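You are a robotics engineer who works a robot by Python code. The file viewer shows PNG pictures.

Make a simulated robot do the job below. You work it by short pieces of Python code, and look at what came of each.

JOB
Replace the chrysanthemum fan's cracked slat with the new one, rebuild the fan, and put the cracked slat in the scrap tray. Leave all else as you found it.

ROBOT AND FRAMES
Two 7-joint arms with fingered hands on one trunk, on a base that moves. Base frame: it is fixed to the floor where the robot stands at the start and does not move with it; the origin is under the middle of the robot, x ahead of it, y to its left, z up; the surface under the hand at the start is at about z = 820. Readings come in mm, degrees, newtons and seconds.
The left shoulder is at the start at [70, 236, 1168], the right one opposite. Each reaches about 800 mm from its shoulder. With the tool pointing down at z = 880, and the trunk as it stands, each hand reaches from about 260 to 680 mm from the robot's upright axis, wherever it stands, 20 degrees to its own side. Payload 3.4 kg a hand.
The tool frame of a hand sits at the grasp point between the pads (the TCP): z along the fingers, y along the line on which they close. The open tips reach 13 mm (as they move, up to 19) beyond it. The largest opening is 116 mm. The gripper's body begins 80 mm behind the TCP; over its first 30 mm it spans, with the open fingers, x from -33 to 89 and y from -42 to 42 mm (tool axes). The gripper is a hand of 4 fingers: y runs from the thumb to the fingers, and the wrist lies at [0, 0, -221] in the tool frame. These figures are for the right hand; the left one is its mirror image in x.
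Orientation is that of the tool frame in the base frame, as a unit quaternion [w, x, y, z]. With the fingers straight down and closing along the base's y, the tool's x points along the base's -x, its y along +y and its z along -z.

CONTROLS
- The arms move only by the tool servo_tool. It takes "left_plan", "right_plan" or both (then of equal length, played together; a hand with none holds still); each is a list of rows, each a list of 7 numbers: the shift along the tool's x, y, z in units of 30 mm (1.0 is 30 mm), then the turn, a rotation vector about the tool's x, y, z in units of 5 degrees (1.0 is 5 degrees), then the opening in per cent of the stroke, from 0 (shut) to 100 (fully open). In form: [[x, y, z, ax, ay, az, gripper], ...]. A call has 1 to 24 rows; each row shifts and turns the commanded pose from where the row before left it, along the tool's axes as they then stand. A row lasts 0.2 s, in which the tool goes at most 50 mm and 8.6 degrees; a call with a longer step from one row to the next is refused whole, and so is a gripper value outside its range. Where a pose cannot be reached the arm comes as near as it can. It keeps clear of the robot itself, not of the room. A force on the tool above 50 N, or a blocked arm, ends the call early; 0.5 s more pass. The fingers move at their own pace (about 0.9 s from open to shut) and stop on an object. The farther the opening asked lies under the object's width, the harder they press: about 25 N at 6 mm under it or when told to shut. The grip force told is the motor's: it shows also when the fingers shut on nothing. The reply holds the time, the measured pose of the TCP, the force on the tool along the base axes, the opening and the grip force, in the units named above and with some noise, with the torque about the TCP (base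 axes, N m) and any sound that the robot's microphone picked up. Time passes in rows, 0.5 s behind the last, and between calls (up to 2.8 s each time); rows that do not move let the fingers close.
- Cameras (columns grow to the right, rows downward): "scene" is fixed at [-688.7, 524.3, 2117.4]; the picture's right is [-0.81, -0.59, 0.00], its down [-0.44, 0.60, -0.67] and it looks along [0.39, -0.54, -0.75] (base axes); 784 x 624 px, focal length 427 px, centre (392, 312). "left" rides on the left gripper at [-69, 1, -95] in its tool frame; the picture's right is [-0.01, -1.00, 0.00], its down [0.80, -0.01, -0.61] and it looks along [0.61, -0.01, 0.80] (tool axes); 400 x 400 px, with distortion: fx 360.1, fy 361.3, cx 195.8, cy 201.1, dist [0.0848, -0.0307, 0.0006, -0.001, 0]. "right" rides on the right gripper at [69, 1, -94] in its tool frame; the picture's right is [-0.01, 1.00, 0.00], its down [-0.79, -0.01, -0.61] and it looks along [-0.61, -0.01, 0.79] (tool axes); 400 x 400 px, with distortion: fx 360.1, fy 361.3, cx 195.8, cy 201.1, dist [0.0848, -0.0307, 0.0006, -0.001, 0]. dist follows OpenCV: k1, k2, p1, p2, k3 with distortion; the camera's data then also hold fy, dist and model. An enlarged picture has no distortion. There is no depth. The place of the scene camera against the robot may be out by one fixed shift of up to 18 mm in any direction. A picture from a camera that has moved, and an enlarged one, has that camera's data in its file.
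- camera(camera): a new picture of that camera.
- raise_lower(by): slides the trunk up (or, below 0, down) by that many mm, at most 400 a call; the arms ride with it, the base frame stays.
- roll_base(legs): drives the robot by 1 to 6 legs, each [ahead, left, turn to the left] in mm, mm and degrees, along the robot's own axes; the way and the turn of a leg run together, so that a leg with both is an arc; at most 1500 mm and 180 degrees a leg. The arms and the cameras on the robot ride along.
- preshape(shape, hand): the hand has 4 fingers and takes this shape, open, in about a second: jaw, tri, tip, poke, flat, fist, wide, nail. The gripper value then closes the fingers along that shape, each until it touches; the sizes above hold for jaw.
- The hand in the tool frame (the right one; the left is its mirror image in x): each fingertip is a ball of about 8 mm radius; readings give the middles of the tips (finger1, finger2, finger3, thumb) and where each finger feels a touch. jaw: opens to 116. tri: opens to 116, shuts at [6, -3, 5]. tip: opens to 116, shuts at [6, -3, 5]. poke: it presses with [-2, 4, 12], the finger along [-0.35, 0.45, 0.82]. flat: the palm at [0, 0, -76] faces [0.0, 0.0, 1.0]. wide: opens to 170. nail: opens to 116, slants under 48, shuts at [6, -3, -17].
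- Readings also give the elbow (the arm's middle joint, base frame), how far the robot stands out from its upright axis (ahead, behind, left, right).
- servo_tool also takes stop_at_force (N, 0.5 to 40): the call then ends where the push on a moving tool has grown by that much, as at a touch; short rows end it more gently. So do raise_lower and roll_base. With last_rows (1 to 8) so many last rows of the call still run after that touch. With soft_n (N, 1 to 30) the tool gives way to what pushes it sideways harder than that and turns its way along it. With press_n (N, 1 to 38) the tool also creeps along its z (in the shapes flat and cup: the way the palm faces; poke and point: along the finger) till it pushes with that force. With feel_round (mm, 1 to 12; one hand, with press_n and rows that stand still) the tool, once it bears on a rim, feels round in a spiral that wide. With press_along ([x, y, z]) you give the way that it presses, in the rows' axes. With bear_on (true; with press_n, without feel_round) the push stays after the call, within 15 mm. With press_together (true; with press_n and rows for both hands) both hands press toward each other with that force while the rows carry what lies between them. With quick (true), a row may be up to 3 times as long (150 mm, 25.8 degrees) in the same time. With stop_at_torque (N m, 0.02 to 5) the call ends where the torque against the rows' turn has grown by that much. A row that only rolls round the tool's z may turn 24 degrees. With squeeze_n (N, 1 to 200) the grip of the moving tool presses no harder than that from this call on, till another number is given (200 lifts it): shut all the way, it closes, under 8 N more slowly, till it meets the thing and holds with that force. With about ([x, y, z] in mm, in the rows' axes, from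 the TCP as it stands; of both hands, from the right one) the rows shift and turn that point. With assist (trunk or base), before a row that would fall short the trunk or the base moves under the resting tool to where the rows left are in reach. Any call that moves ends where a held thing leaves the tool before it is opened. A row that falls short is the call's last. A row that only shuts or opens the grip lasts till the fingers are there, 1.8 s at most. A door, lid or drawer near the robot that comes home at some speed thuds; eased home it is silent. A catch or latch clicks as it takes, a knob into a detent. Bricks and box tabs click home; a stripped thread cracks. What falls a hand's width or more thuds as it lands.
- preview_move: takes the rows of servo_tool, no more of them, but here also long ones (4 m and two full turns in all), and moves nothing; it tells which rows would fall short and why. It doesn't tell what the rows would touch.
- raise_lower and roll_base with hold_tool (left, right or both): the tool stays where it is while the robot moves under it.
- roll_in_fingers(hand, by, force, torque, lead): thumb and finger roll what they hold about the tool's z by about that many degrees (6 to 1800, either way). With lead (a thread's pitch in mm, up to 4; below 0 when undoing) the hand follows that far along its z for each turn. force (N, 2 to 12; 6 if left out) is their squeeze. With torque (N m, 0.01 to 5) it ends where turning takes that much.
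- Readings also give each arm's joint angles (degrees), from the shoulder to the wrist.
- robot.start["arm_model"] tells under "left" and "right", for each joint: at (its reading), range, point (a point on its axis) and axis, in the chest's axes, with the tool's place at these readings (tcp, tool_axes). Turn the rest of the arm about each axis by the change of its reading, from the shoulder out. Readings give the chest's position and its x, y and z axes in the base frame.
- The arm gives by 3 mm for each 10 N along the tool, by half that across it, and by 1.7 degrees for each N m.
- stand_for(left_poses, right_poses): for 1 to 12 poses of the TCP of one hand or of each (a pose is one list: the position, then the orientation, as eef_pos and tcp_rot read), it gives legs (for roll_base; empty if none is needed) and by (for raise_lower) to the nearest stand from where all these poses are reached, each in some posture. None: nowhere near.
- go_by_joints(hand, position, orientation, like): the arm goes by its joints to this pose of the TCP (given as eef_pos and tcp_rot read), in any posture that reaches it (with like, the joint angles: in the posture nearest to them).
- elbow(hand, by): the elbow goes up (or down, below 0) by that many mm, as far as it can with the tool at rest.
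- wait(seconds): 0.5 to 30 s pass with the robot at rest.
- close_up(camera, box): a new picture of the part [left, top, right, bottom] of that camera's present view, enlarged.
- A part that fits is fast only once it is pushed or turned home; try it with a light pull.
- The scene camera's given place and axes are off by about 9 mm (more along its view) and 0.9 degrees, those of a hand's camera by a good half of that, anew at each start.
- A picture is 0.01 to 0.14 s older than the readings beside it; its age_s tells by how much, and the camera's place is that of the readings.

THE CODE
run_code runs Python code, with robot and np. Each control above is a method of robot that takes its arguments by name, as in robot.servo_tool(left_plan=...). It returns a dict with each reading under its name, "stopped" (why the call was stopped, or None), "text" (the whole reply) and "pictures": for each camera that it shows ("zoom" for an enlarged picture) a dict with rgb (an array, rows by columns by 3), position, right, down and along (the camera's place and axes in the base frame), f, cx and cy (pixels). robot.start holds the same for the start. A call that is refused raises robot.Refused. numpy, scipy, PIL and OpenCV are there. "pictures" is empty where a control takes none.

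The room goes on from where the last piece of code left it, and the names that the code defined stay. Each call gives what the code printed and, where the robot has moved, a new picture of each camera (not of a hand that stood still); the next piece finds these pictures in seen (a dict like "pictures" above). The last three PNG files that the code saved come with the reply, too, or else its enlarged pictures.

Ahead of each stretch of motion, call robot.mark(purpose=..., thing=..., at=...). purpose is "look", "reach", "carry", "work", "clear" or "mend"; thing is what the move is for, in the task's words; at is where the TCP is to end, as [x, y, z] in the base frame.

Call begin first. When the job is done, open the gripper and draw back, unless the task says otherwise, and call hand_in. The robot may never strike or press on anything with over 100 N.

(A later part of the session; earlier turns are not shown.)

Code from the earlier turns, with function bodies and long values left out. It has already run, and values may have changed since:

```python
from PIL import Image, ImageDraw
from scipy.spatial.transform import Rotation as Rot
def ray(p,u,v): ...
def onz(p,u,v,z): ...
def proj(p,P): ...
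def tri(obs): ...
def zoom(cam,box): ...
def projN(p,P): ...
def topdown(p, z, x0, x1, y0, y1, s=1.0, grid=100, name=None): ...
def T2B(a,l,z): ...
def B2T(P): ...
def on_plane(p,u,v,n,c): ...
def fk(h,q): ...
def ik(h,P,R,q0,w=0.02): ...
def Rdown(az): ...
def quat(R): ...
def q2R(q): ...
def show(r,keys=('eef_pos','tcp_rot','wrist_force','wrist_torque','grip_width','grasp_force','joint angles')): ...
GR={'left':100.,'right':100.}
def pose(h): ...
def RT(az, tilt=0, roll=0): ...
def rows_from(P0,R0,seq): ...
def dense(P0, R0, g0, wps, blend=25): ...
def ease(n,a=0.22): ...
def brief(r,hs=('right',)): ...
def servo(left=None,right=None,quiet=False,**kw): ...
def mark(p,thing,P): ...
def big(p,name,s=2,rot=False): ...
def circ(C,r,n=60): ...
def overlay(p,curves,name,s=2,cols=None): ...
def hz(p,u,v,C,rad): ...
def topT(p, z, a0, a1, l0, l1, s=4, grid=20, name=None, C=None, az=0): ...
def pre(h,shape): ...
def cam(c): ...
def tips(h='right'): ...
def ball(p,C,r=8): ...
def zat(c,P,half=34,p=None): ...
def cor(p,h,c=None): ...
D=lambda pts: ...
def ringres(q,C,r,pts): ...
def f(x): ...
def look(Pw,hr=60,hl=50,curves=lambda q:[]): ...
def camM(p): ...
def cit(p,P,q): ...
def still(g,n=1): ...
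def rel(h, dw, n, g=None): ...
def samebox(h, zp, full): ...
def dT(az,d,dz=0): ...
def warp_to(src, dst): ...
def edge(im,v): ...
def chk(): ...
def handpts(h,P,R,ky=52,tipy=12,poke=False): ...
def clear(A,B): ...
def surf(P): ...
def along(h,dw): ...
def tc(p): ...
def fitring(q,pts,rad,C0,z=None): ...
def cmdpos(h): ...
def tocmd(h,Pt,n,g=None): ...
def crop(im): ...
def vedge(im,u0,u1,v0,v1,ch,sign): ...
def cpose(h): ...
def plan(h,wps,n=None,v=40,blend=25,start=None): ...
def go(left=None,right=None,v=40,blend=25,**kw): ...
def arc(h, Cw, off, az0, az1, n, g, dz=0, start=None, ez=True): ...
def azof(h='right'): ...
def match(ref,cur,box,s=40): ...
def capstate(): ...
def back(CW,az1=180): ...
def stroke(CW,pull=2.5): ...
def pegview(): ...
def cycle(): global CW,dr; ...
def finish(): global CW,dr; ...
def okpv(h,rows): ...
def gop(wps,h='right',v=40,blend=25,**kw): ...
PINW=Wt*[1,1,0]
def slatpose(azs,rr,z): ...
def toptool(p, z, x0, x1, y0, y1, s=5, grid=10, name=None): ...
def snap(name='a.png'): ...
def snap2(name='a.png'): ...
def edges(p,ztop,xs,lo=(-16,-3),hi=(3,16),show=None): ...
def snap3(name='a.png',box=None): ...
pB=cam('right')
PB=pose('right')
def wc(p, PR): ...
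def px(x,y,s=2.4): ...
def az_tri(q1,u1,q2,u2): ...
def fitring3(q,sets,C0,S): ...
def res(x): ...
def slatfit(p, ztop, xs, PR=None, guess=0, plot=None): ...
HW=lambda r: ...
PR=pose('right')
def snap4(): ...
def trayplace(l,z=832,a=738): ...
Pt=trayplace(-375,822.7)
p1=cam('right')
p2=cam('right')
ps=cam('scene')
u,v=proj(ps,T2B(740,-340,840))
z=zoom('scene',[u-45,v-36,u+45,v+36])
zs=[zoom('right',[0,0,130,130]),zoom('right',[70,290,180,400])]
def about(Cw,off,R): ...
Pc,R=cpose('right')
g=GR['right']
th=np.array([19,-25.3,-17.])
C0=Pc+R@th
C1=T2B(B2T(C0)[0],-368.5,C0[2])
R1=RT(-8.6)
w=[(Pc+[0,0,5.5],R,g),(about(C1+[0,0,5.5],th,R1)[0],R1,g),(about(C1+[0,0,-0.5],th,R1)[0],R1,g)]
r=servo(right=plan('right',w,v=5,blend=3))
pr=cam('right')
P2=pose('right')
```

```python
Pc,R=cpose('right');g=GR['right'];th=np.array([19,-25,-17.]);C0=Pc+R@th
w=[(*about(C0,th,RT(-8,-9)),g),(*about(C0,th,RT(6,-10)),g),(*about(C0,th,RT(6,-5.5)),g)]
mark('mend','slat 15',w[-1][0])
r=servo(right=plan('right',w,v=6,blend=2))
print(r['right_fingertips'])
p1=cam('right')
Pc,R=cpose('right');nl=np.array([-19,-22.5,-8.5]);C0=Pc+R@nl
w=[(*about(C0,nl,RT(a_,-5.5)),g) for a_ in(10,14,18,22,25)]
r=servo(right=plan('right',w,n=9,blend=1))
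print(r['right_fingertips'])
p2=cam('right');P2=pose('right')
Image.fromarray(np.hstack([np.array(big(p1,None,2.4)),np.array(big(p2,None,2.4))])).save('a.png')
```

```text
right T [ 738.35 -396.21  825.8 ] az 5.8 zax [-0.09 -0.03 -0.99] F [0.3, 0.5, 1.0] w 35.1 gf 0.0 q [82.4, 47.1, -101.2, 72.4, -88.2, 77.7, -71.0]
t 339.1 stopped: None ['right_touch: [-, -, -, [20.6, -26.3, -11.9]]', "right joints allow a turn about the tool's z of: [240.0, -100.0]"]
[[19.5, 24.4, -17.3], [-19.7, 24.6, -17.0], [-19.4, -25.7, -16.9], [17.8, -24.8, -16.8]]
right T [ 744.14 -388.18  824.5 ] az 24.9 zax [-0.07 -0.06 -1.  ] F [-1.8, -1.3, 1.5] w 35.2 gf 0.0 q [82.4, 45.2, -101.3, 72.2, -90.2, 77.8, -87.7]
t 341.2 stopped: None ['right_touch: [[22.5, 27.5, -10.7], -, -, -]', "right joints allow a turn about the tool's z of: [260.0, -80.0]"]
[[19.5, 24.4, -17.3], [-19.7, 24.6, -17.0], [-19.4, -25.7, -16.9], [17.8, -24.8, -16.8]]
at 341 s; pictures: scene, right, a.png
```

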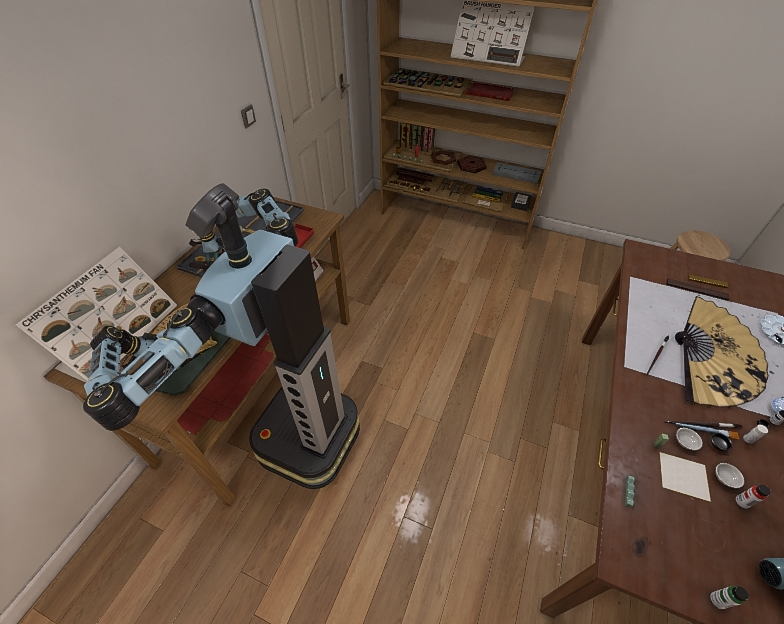

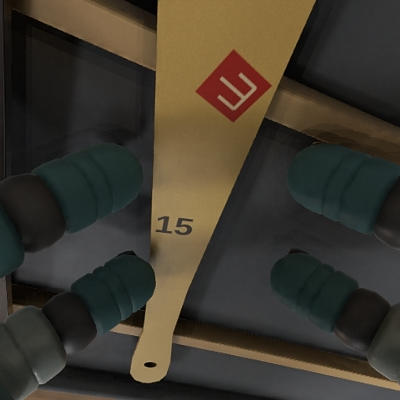

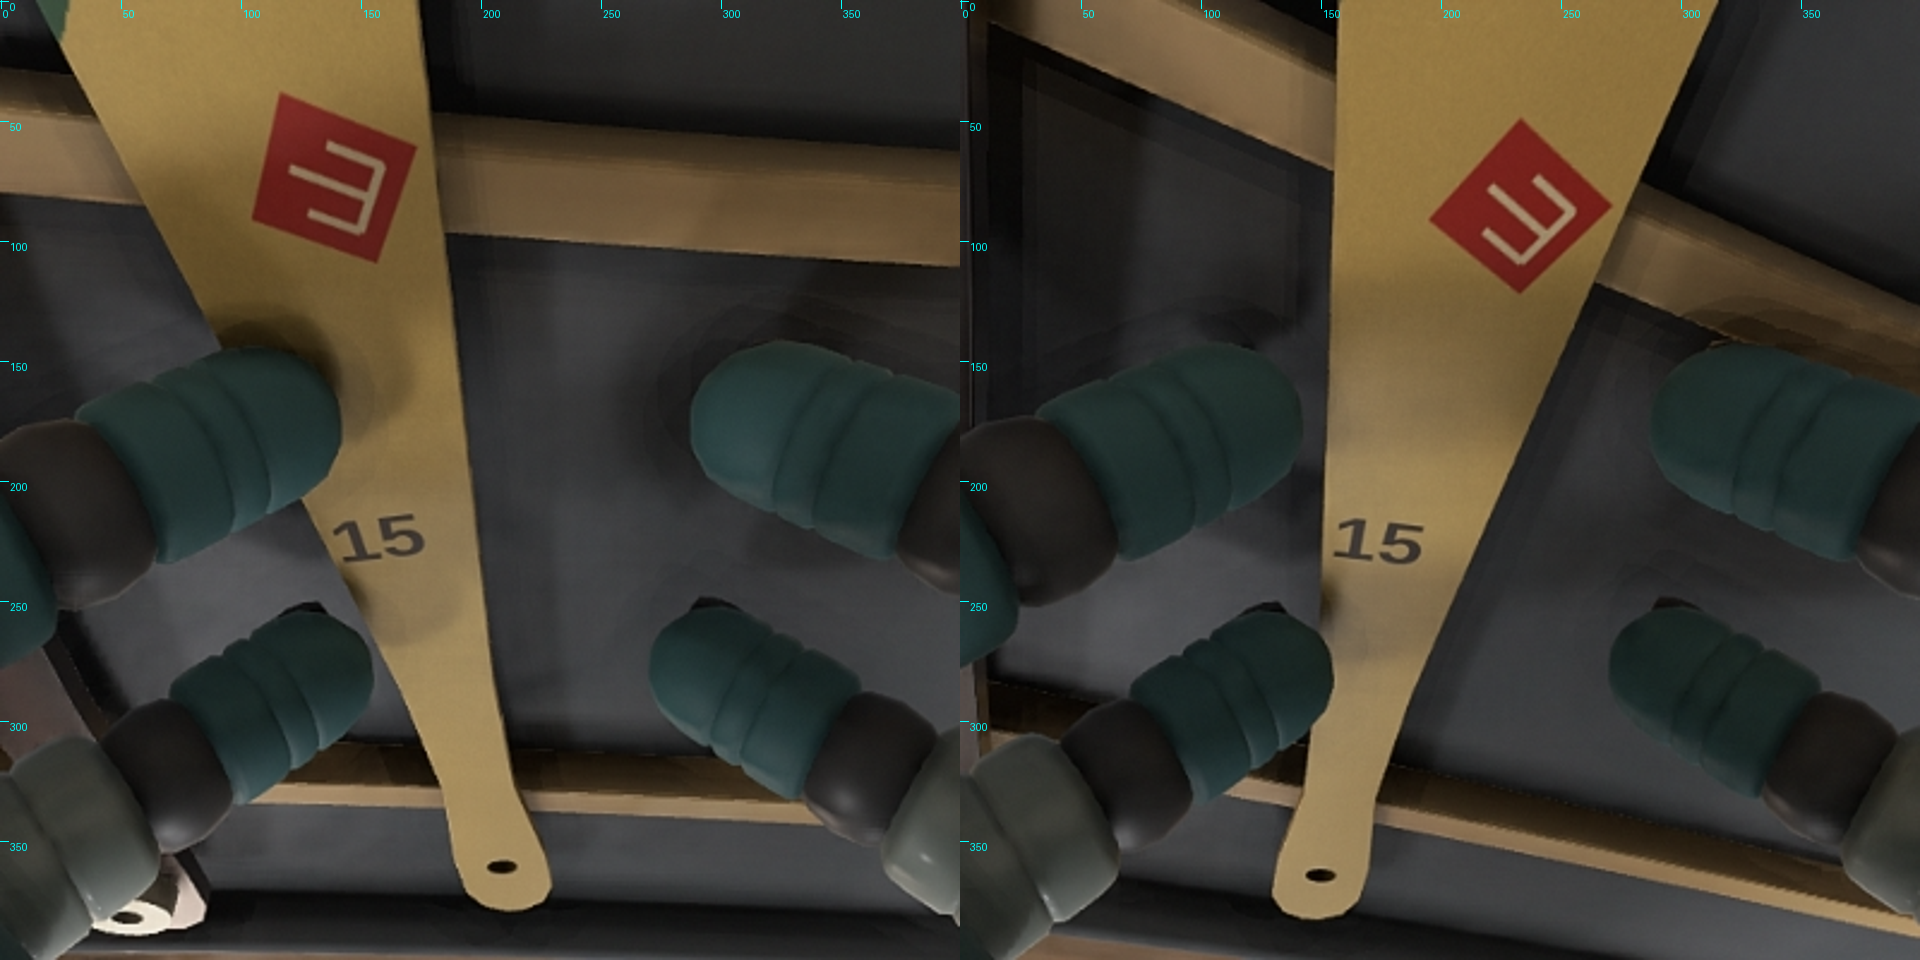

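```python
Pc,R=cpose('right');g=GR['right']
Pt=T2B(735,-385,905)
mark('clear','slat 15',Pt)
r=gop([(Pc+dT(180,1.5,18),R,g),(Pt,RT(0),19)],v=30,blend=10)
pr=cam('right');P2=pose('right');q=wc(pr,P2)
big(pr,'a.png',2.4)
```

```text
right T [ 734.92 -385.91  906.6 ] az 0.5 zax [-0.01  0.   -1.  ] F [-0.2, -0.3, -0.1] w 22.3 gf 0.1 q [89.8, 54.7, -97.1, 86.5, -89.4, 82.8, -59.2]
t 343.1 stopped: None ["right joints allow a turn about the tool's z of: [230.0, -110.0]"]
at 343 s; pictures: scene, right, a.png
```

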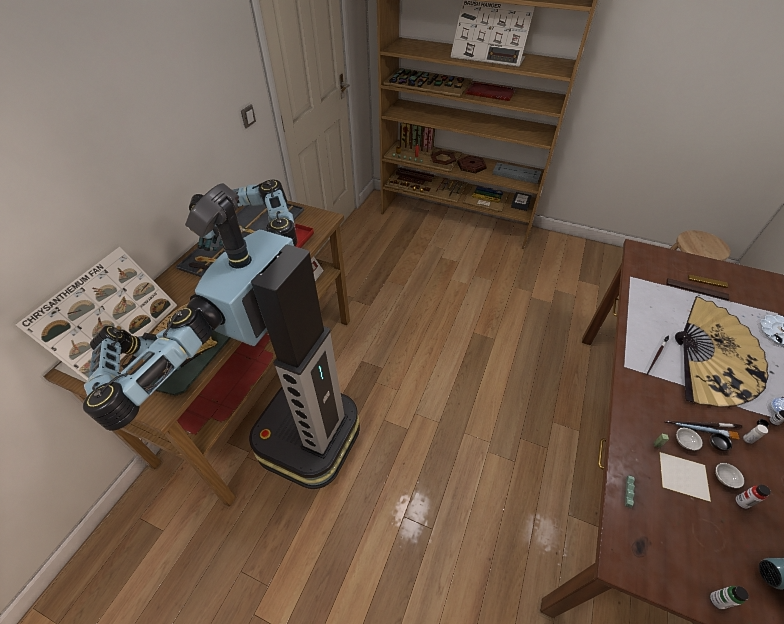

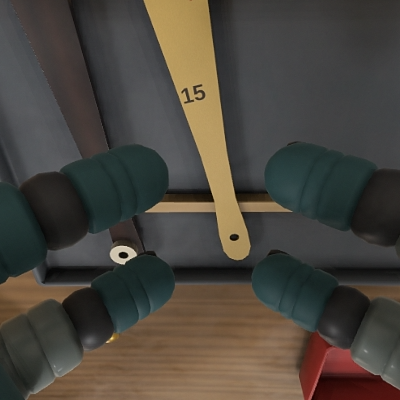

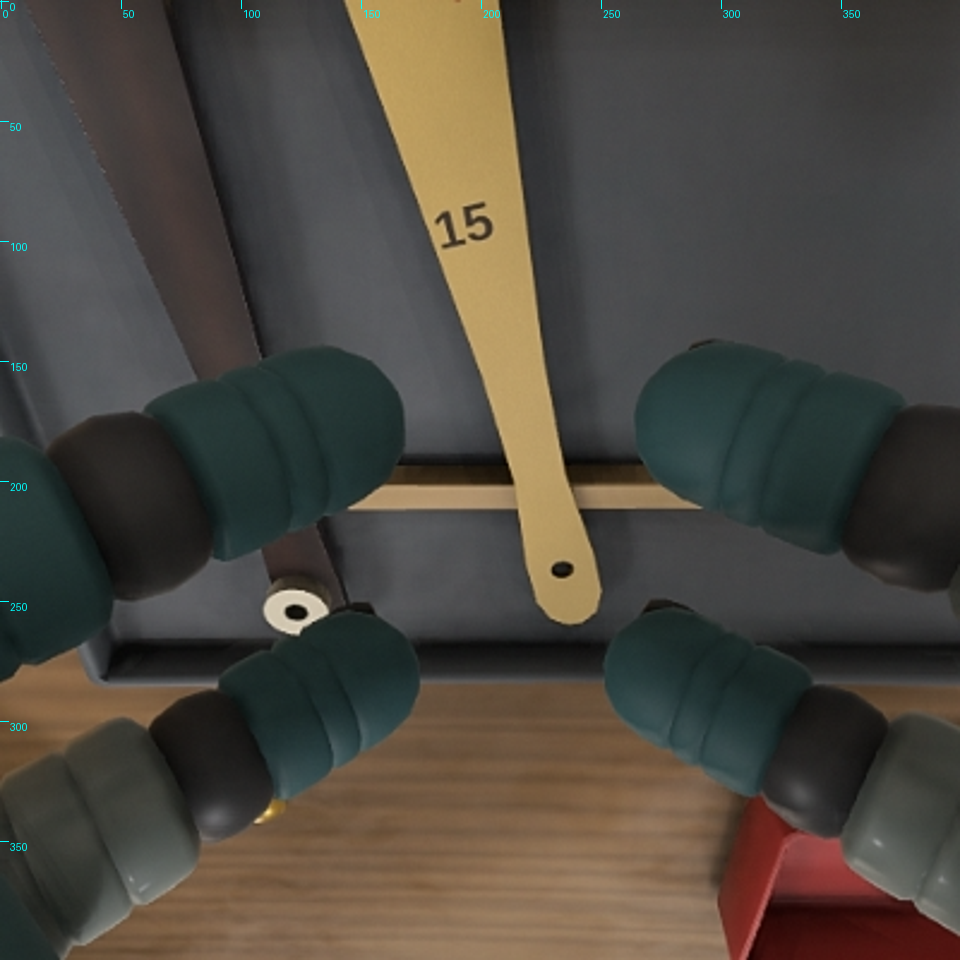

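```python
topT(q,837,590,800,-470,-270,s=5,grid=10,name='a.png')
ps=cam('scene');u,v=proj(ps,T2B(760,-400,840));z=zoom('scene',[u-50,v-40,u+50,v+40]);Image.fromarray(z['rgb']).save('b.png')
for n,(x,y,z_) in dict(hole15=(562,569,837),washer=(297,610,843.4)).items(): print(n,B2T(onz(q,*px(x,y),z_)))
```

```text
hole15 [ 650.07 -403.97  837.  ]
washer [ 642.54 -336.77  843.4 ]
at 343 s; pictures: a.png, b.png
```

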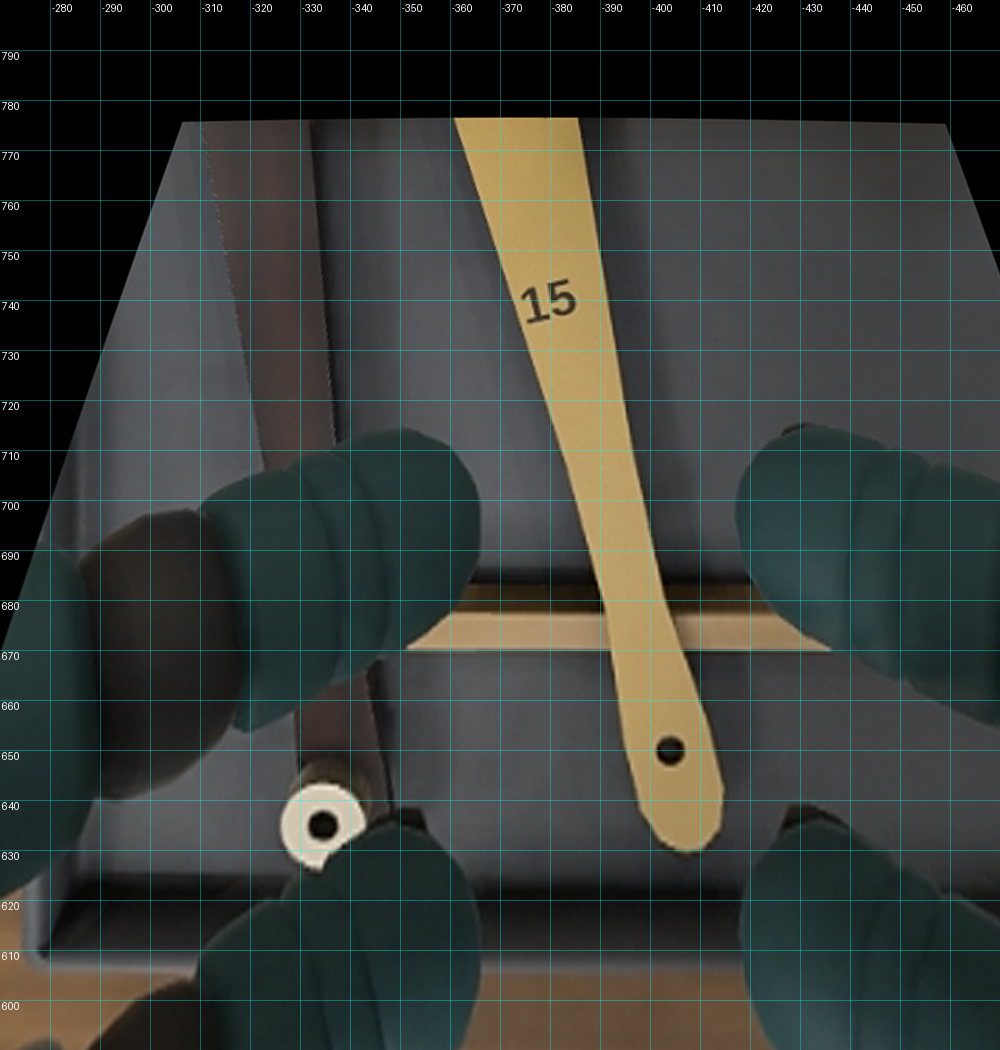

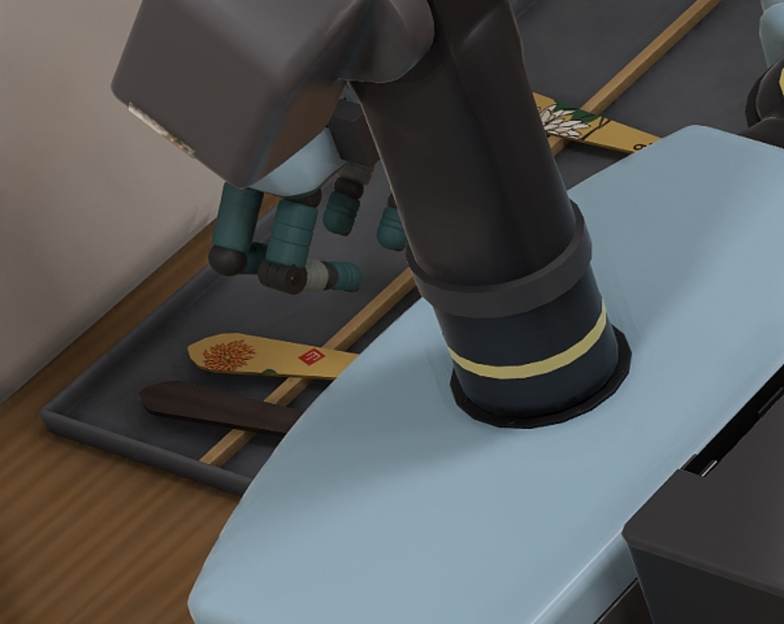

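```python
qb=wc(pB,PB)
print('wall outer top',az_tri(qb,px(700,881),q,px(500,686)))
def reach(P,R,h='right'):
    P0,R0=cpose(h);d=R0.T@(P-P0)/30;rv=np.degrees(Rot.from_matrix(R0.T@R).as_rotvec())/5
    t=robot.preview_move(**{h+'_plan':[[*d.tolist(),*rv.tolist(),GR[h]]]})['text']
    return t.split('\n')[0][:200]
for l,roll in[(-570,12),(-570,21),(-611,0),(-655,0),(-655,12),(-530,21)]:
    print(l,roll,reach(T2B(740,l,823),RT(0,0,roll)))
```

```text
wall outer top [614.01 844.88]
-570 12 every row is in reach
-570 21 right hand would fall short: row 1 (row 1: the arm is stretched; short by 8.0 mm and 1.0 degrees; the last pose is in reach with the trunk moved by -50.0 mm; with assist the robot looks for a place fr
-611 0 every row is in reach
-655 0 right hand would fall short: row 1 (row 1: the arm is stretched; short by 11.0 mm and 0.0 degrees; the last pose is in reach with the trunk moved by -50.0 mm; with assist the robot looks for a place f
-655 12 right hand would fall short: row 1 (row 1: the arm is stretched; short by 48.0 mm and 2.0 degrees; no clear posture reaches the last pose from here; it does with the base 71.0 mm ahead and -71.0 to th
-530 21 every row is in reach
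at 343 s; pictures: scene
```

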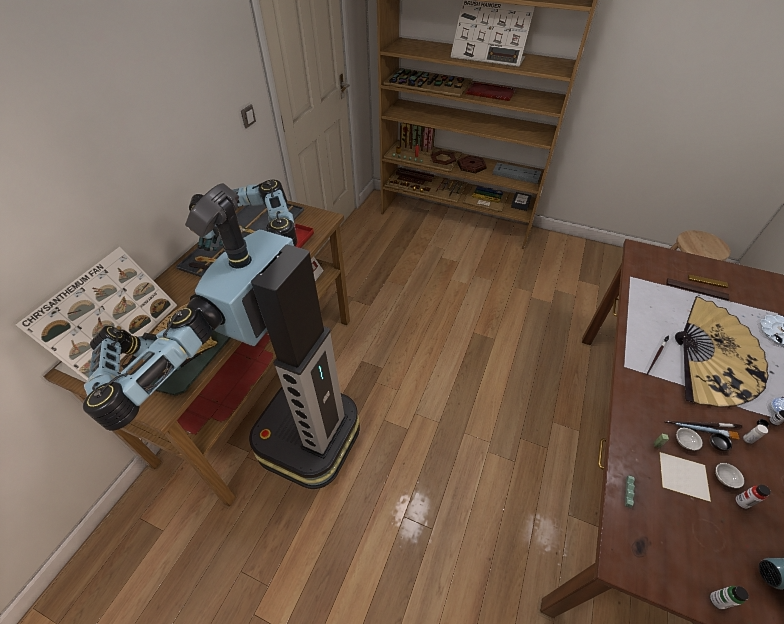

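```python
PINW=PINW.copy()
PIN2=PR[0]+PR[1]@np.array([-86,0,0]);PIN2[2]=0;print(B2T(PIN2),B2T(PINW))
def spose(az,r,z,dy=0,roll=0): 
    return PIN2+dT(az,r,z)+dT(az-90,dy),RT(az,0,roll)
az14=-58.9+8.6
Pt,Rt=spose(az14,112,880,dy=8,roll=0)
mark('reach','slat 14',spose(az14,112,862,dy=8)[0])
r=gop([(T2B(660,-260,915),RT(-20),10),(Pt+[0,0,22],Rt,0),(Pt,Rt,0)],v=45,blend=30,squeeze_n=3)
print(r['right_fingertips'])
pr=cam('right');PR=pose('right')
toptool(pr,PR[0][2]-871.5,-135,50,-50,50,s=6,grid=10,name='b.png')
print(proj(cam('left'),np.mean(tips(),0)-[0,0,18]))
LM=[235,190,305,260];S=snap3()
```

```text
[453.04  22.86   0.  ] [457.75  15.47   0.  ]
right T [517.62 -67.13 878.4 ] az -50.7 zax [ 0.01 -0.   -1.  ] F [-0.3, 0.0, -0.3] w 0.0 gf 2.7 q [86.0, 17.6, -100.2, 119.1, -99.4, 82.0, 62.7]
t 345.8 stopped: None ["right joints allow a turn about the tool's z of: [110.0, -230.0]"]
[[19.5, 6.6, -17.9], [-19.0, 6.4, -17.9], [-19.3, -5.8, -17.7], [18.1, -5.9, -17.2]]
[289.71 219.18]
at 346 s; pictures: scene, right, b.png, a.png
```

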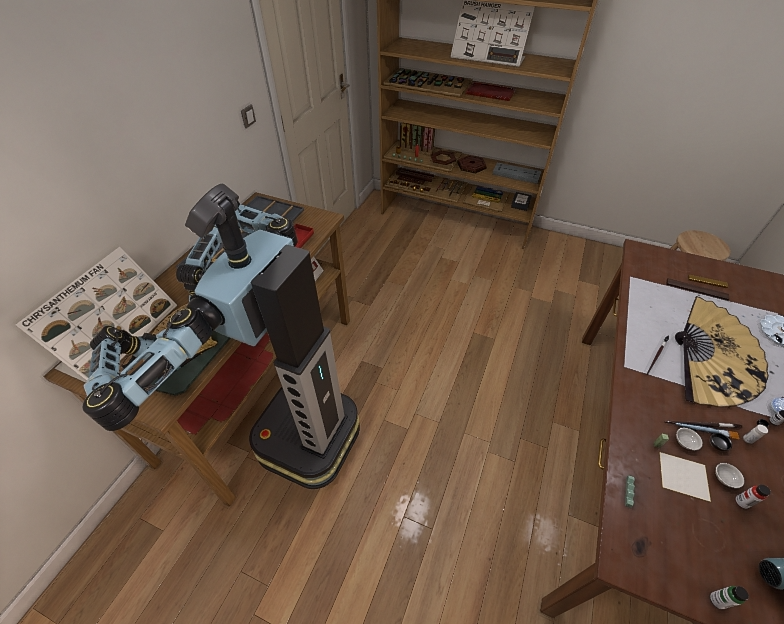

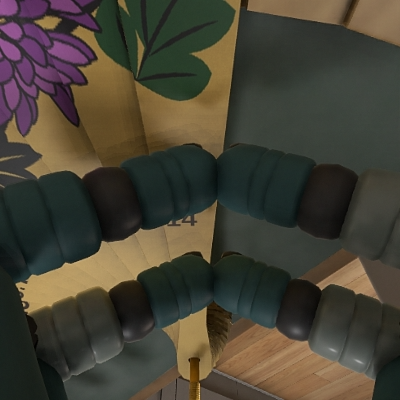

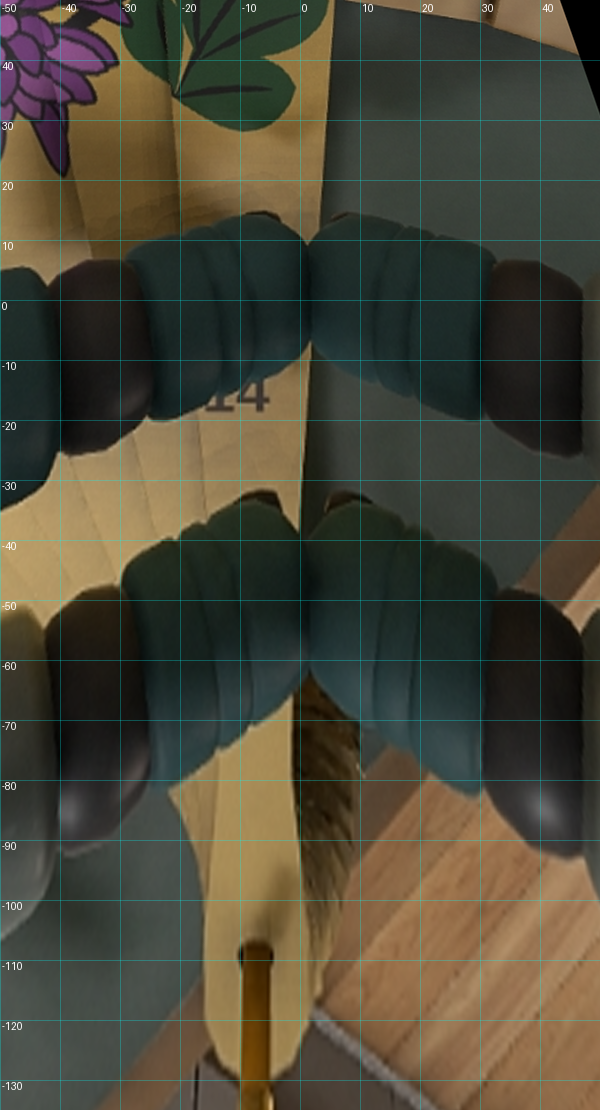

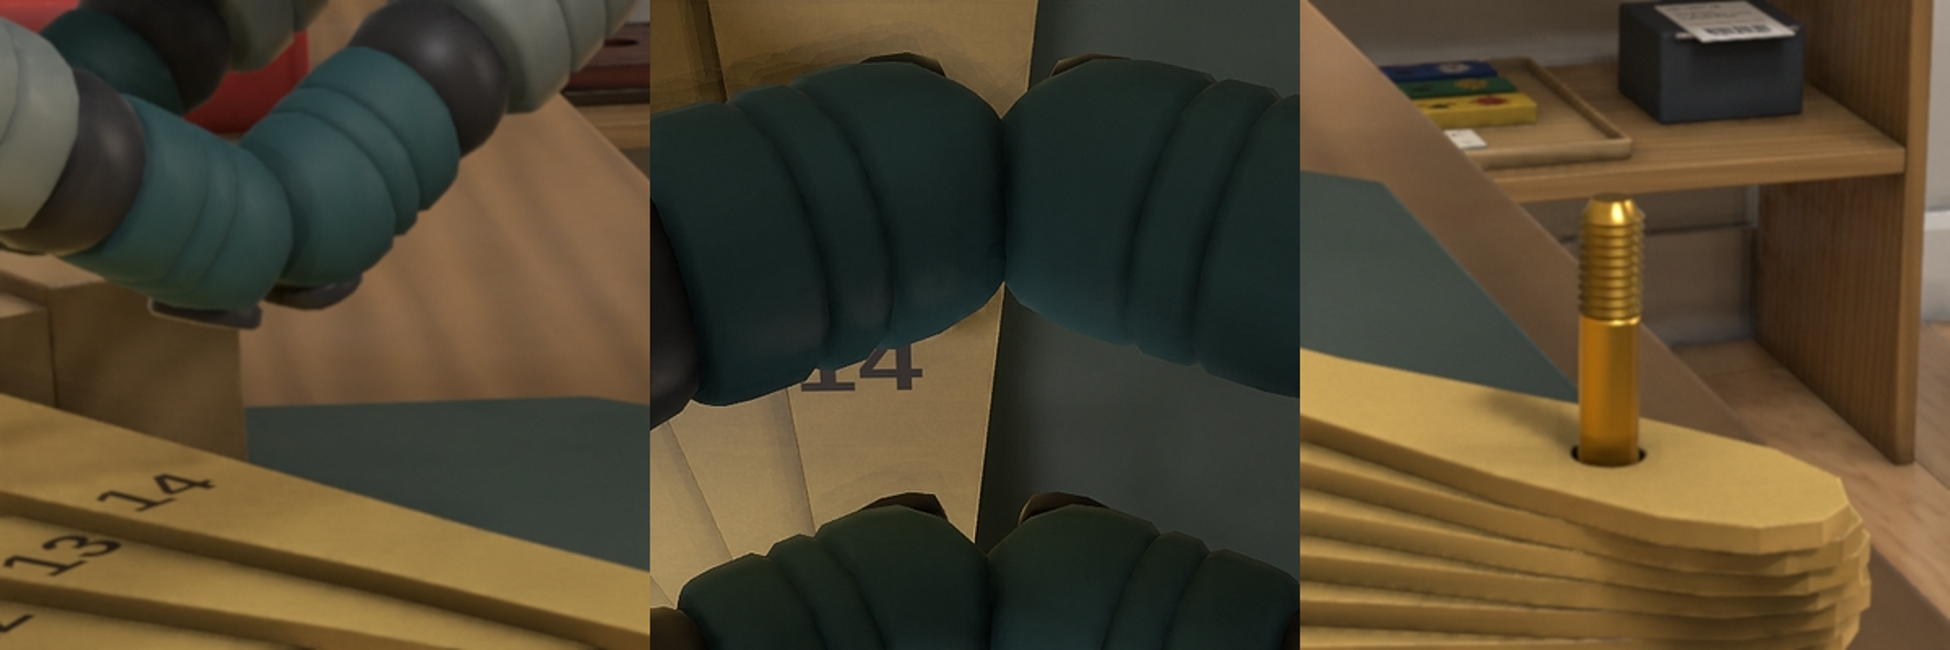

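```python
def holefit(p,z,guess,half=7,s=12):
    # centre of the slat's head across the hole line (tool frame): uses both side edges
    pass
xs=[(x,HW(x+109.3)) for x in(25,20,-25,-30)]
E=slatfit(pr,871.5,xs,PR,guess=-8.5);print(np.c_[E,E[:,1:].mean(1),E[:,2]-E[:,1]].round(2))
pts=np.vstack([np.c_[E[:,0],E[:,2]-HW(E[:,0]+109.3)],[[-109.3,-7.5]]*2]);print(pts.round(2))
c=np.polyfit(pts[:,0],pts[:,1],1);print(c,np.degrees(np.arctan(c[0])))
def azo(R): return np.degrees(np.arctan2(R[1,0],R[0,0]))-12.6
Pm=(PR[0]+cmdpos('right'))/2
az14=-50.5-np.degrees(np.arctan(c[0]))
x0=-109.3+97
Pt=Pm+PR[1]@np.array([x0,np.polyval(c,x0),0]);Pt[2]=871.5-14.6
print(B2T(Pt),az14)
mark('reach','slat 14',Pt)
rows=plan('right',[(Pt+[0,0,11],RT(az14),17)],n=3)
rows[0][6]=12;rows[1][6]=17
r=servo(right=rows+rel('right',[0,0,-11],3,17)+still(17,1),squeeze_n=8)
print(r['right_fingertips'],B2T(cmdpos('right')))
LM=[238,188,298,248];S4=snap3('b.png')
pr=cam('right');toptool(pr,-13.5,-110,50,-40,40,s=6,grid=10,name='c.png')
E=slatfit(pr,pose('right')[0][2]+13.5,[(x,HW(x+97)) for x in(45,40,35,30,-3,-6)]);print(np.c_[E,E[:,1:].mean(1),E[:,2]-E[:,1]].round(2))
```

```text
[[ 25.   -20.9    4.1   -8.4   25.  ]
 [ 20.   -20.5    3.8   -8.35  24.3 ]
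 [-25.   -16.5    0.8   -7.85  17.3 ]
 [-30.   -16.3    0.4   -7.95  16.7 ]]
[[  25.     -8.68]
 [  20.     -8.59]
 [ -25.     -8.11]
 [ -30.     -8.13]
 [-109.3    -7.5 ]
 [-109.3    -7.5 ]]
[-0.01 -8.41] -0.48672761665502806
[517.32 -52.47 856.9 ] -50.01327238334497
right T [517.87 -52.74 859.1 ] az -49.9 zax [ 0.  0. -1.] F [2.7, -0.2, 8.2] w 20.4 gf 0.1 q [83.9, 14.2, -101.8, 115.4, -101.4, 80.5, 62.2]
t 347.6 stopped: None ['right_touch: [-, -, [-17.3, -14.4, -9.6], [13.4, -14.7, -9.1]]', "right joints allow a turn about the tool's z of: [110.0, -230.0]"]
[[19.0, 17.9, -18.1], [-18.8, 18.3, -18.3], [-19.2, -16.4, -17.6], [17.5, -17.2, -17.7]] [517.09 -53.   857.08]
[[ 45.   -11.8   13.9    1.05  25.7 ]
 [ 40.   -11.5   13.5    1.    25.  ]
 [ 35.   -11.1   13.1    1.    24.2 ]
 [ 30.   -10.8   12.7    0.95  23.5 ]
 [ -3.    -8.5   10.     0.75  18.5 ]
 [ -6.    -8.3    9.8    0.75  18.1 ]]
at 348 s; pictures: scene, right, b.png, c.png
```

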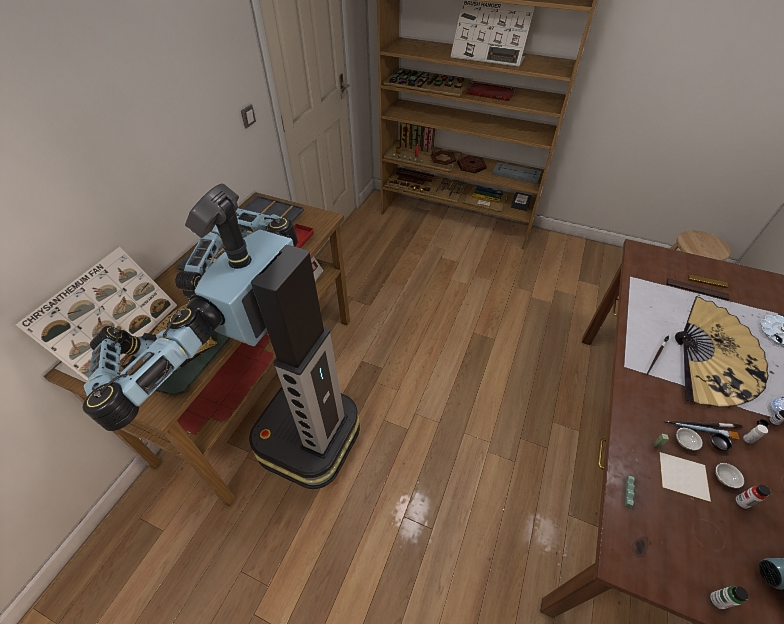

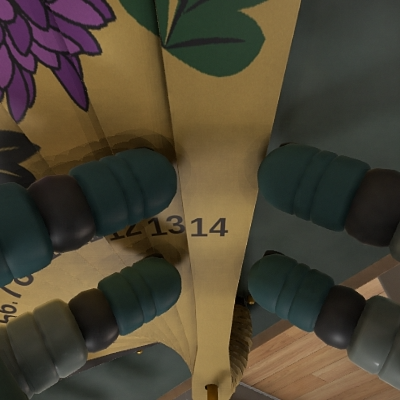

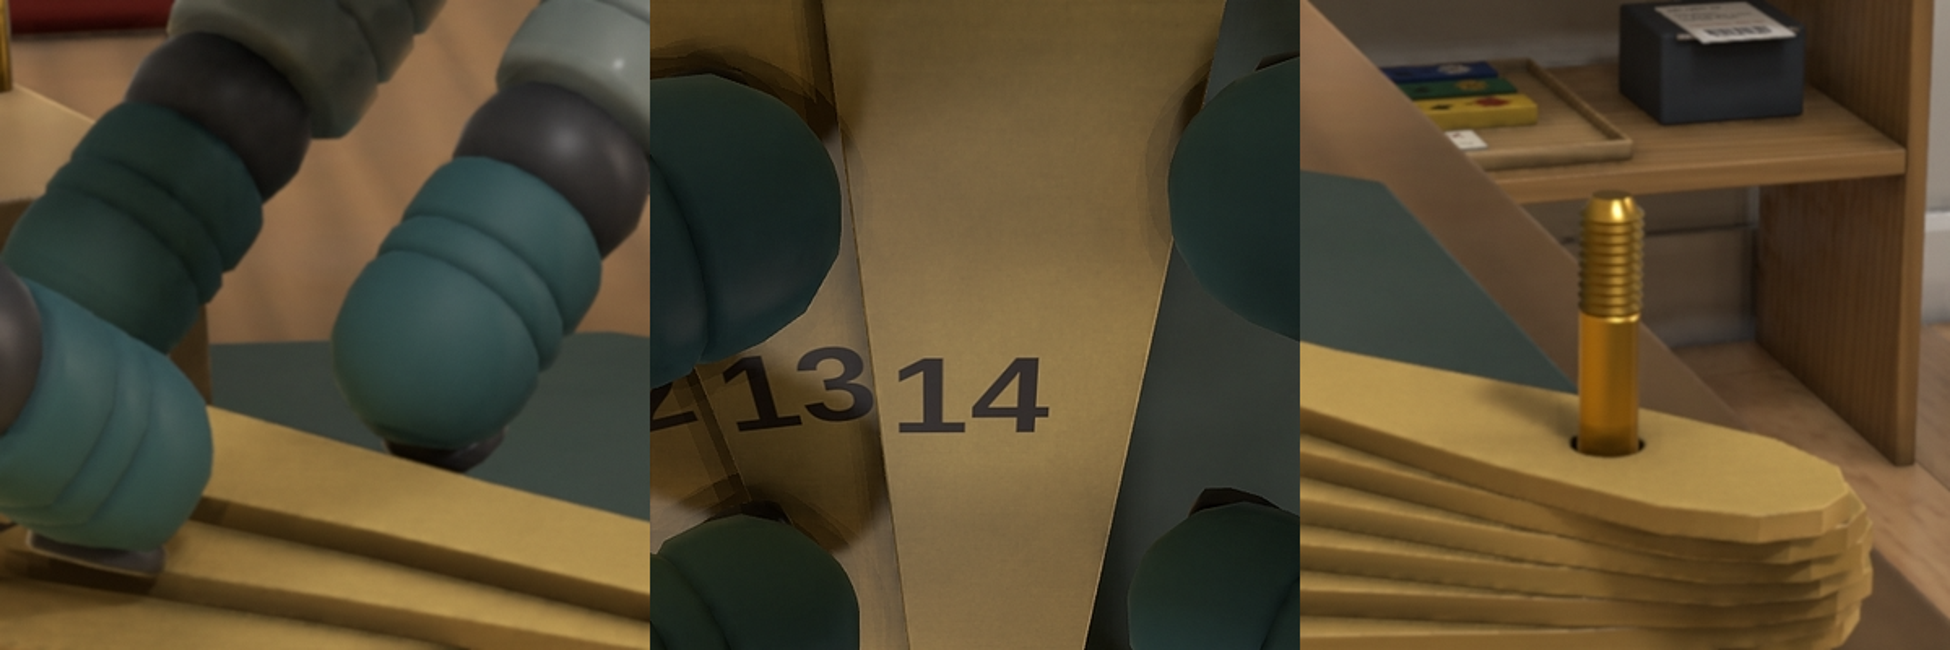

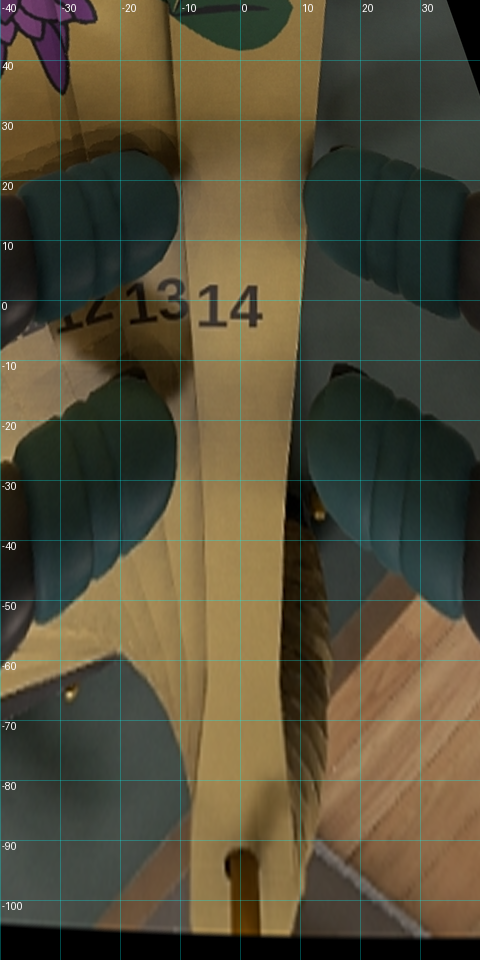

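```python
r=servo(right=still(2.5,2),squeeze_n=8)
print(r['right_fingertips'],r['right_wrist_torque'],B2T(cmdpos('right')))
S5=snap3()
pr=cam('right');toptool(pr,-13.5,-110,50,-40,40,s=6,grid=10,name='c.png')
def lat(r0=97,xs_=(45,40,35,30,-3,-6),zt=-13.3,guess=0):
    E=slatfit(cam('right'),pose('right')[0][2]-zt,[(x,HW(x+r0)) for x in xs_],guess=guess);print(np.c_[E,E[:,1:].mean(1),E[:,2]-E[:,1]].round(1).tolist());return E
E=lat()
```

```text
right T [517.32 -51.08 860.4 ] az -49.7 zax [ 0.  0. -1.] F [0.3, 0.3, 8.2] w 12.1 gf 6.2 q [83.9, 14.1, -101.8, 115.4, -101.3, 80.6, 62.1]
t 348.6 stopped: None ['right_touch: [[20.8, 12.2, -11.6], [-16.0, 9.7, -10.7], [-16.0, -8.2, -9.7], [19.4, -11.3, -10.9]]', "right joints allow a turn about the tool's z of: [110.0, -230.0]"]
[[20.1, 15.6, -17.5], [-19.0, 12.2, -17.7], [-19.5, -11.4, -17.9], [18.0, -14.3, -17.4]] [-0.04, -0.08, 0.02] [517.06 -52.93 857.38]
[[45.0, -12.6, 12.9, 0.1, 25.5], [40.0, -12.2, 12.5, 0.2, 24.7], [35.0, -11.9, 12.1, 0.1, 24.0], [30.0, -11.5, 11.7, 0.1, 23.2], [-3.0, -9.2, 9.0, -0.1, 18.2], [-6.0, -9.1, 8.8, -0.2, 17.9]]
at 349 s; pictures: scene, right, a.png, c.png
```

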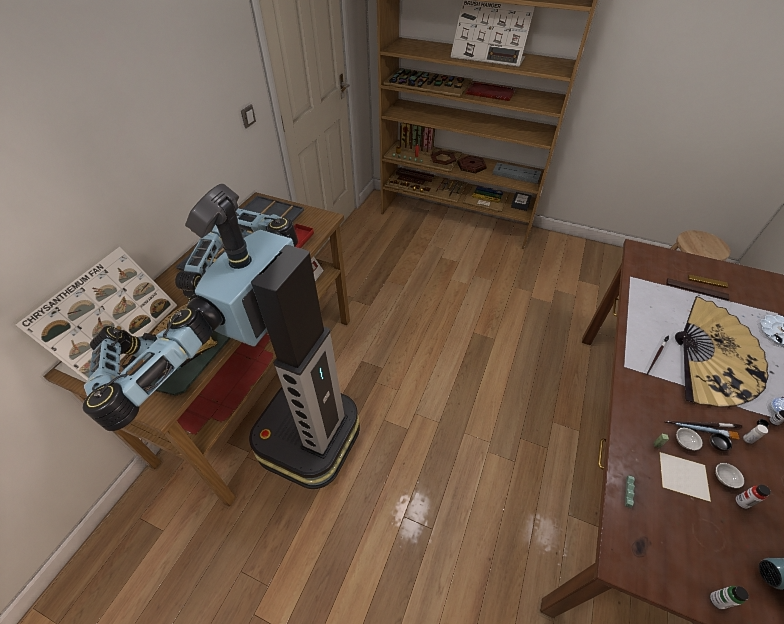

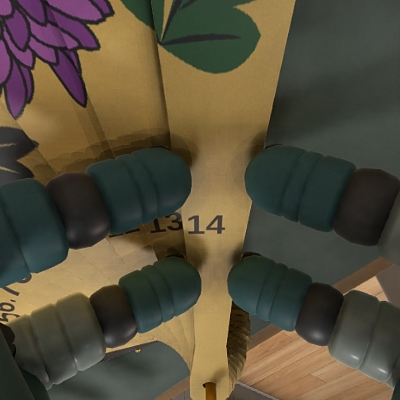

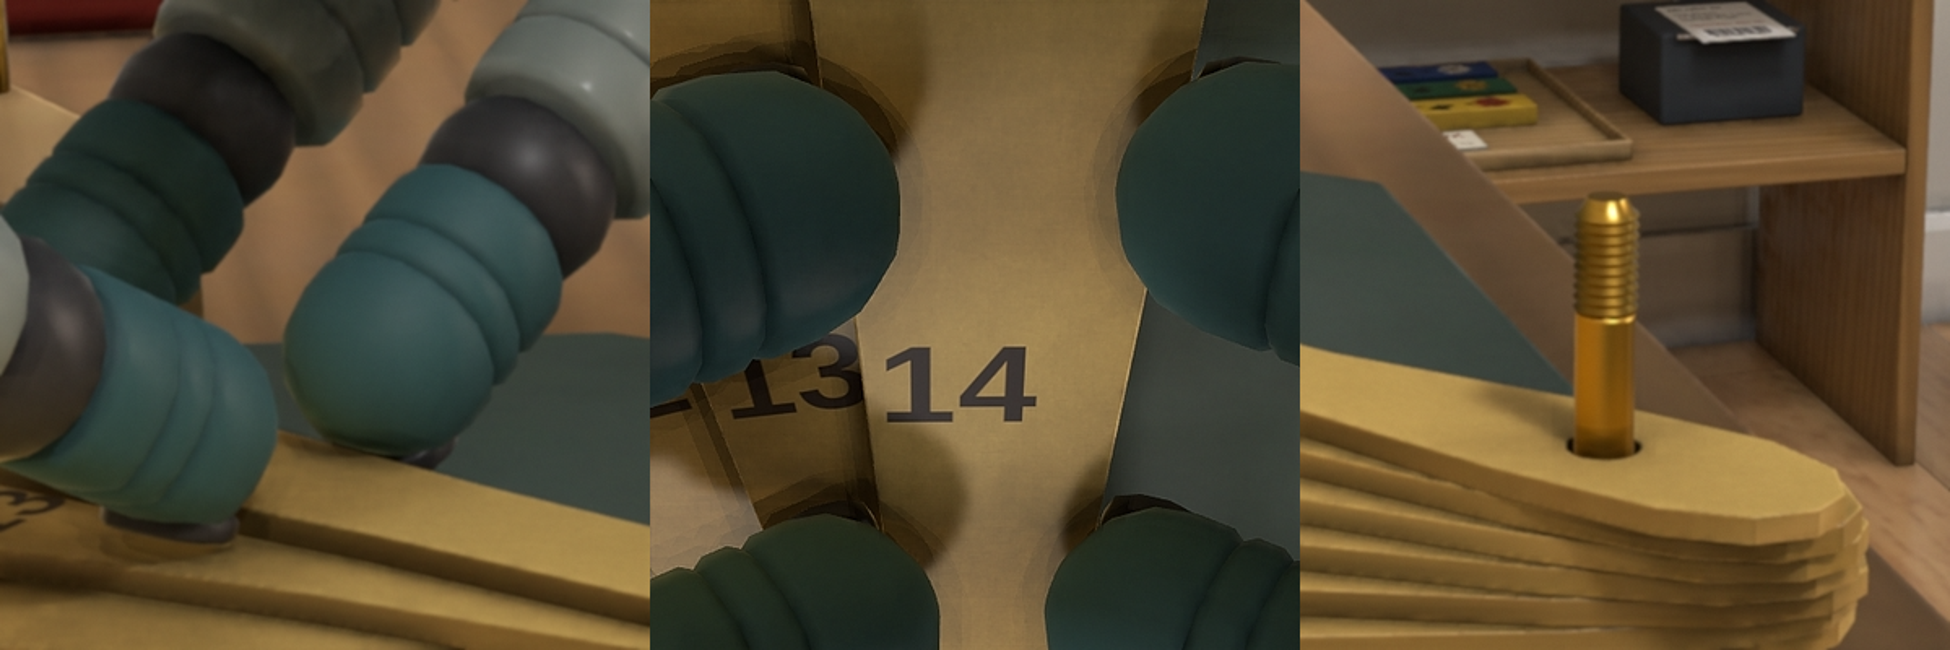

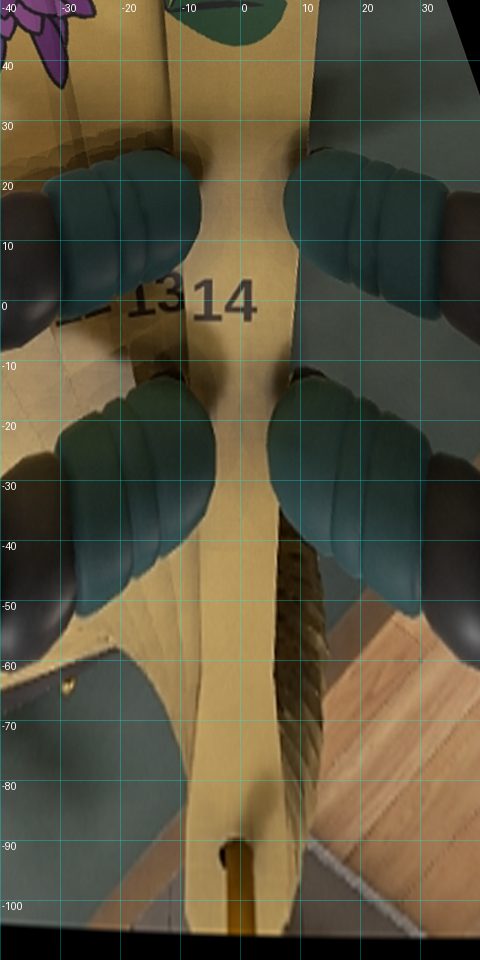

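```python
r=servo(right=[[0,0,0,0.35,0,0,2.5]]*2+still(2.5,1),about=[0,-11,-9])
print(r['right_fingertips'],r['right_wrist_torque'],B2T(cmdpos('right')))
S5=snap3();E=lat()
```

```text
right T [517.29 -51.18 860.2 ] az -49.6 zax [ 0.04  0.04 -1.  ] F [0.1, -0.9, 9.8] w 12.3 gf 8.5 q [84.1, 15.3, -102.4, 118.1, -104.8, 79.2, 64.1]
t 349.5 stopped: None ['right_touch: [[21.0, 10.9, -10.9], [-15.0, 8.3, -11.4], [-15.1, -8.9, -9.4], [21.3, -10.9, -10.1]]', "right joints allow a turn about the tool's z of: [110.0, -240.0]"]
[[19.3, 14.0, -18.0], [-18.7, 10.6, -19.7], [-18.8, -11.3, -17.9], [18.0, -14.3, -17.4]] [-0.09, -0.07, 0.0] [517.12 -52.5  856.27]
[[45.0, -13.2, 12.4, -0.4, 25.6], [40.0, -12.8, 12.0, -0.4, 24.8], [35.0, -12.5, 11.6, -0.4, 24.1], [30.0, -12.2, 11.2, -0.5, 23.4], [-3.0, -9.9, 8.5, -0.7, 18.4], [-6.0, -9.7, 8.2, -0.7, 17.9]]
at 350 s; pictures: scene, right, a.png
```

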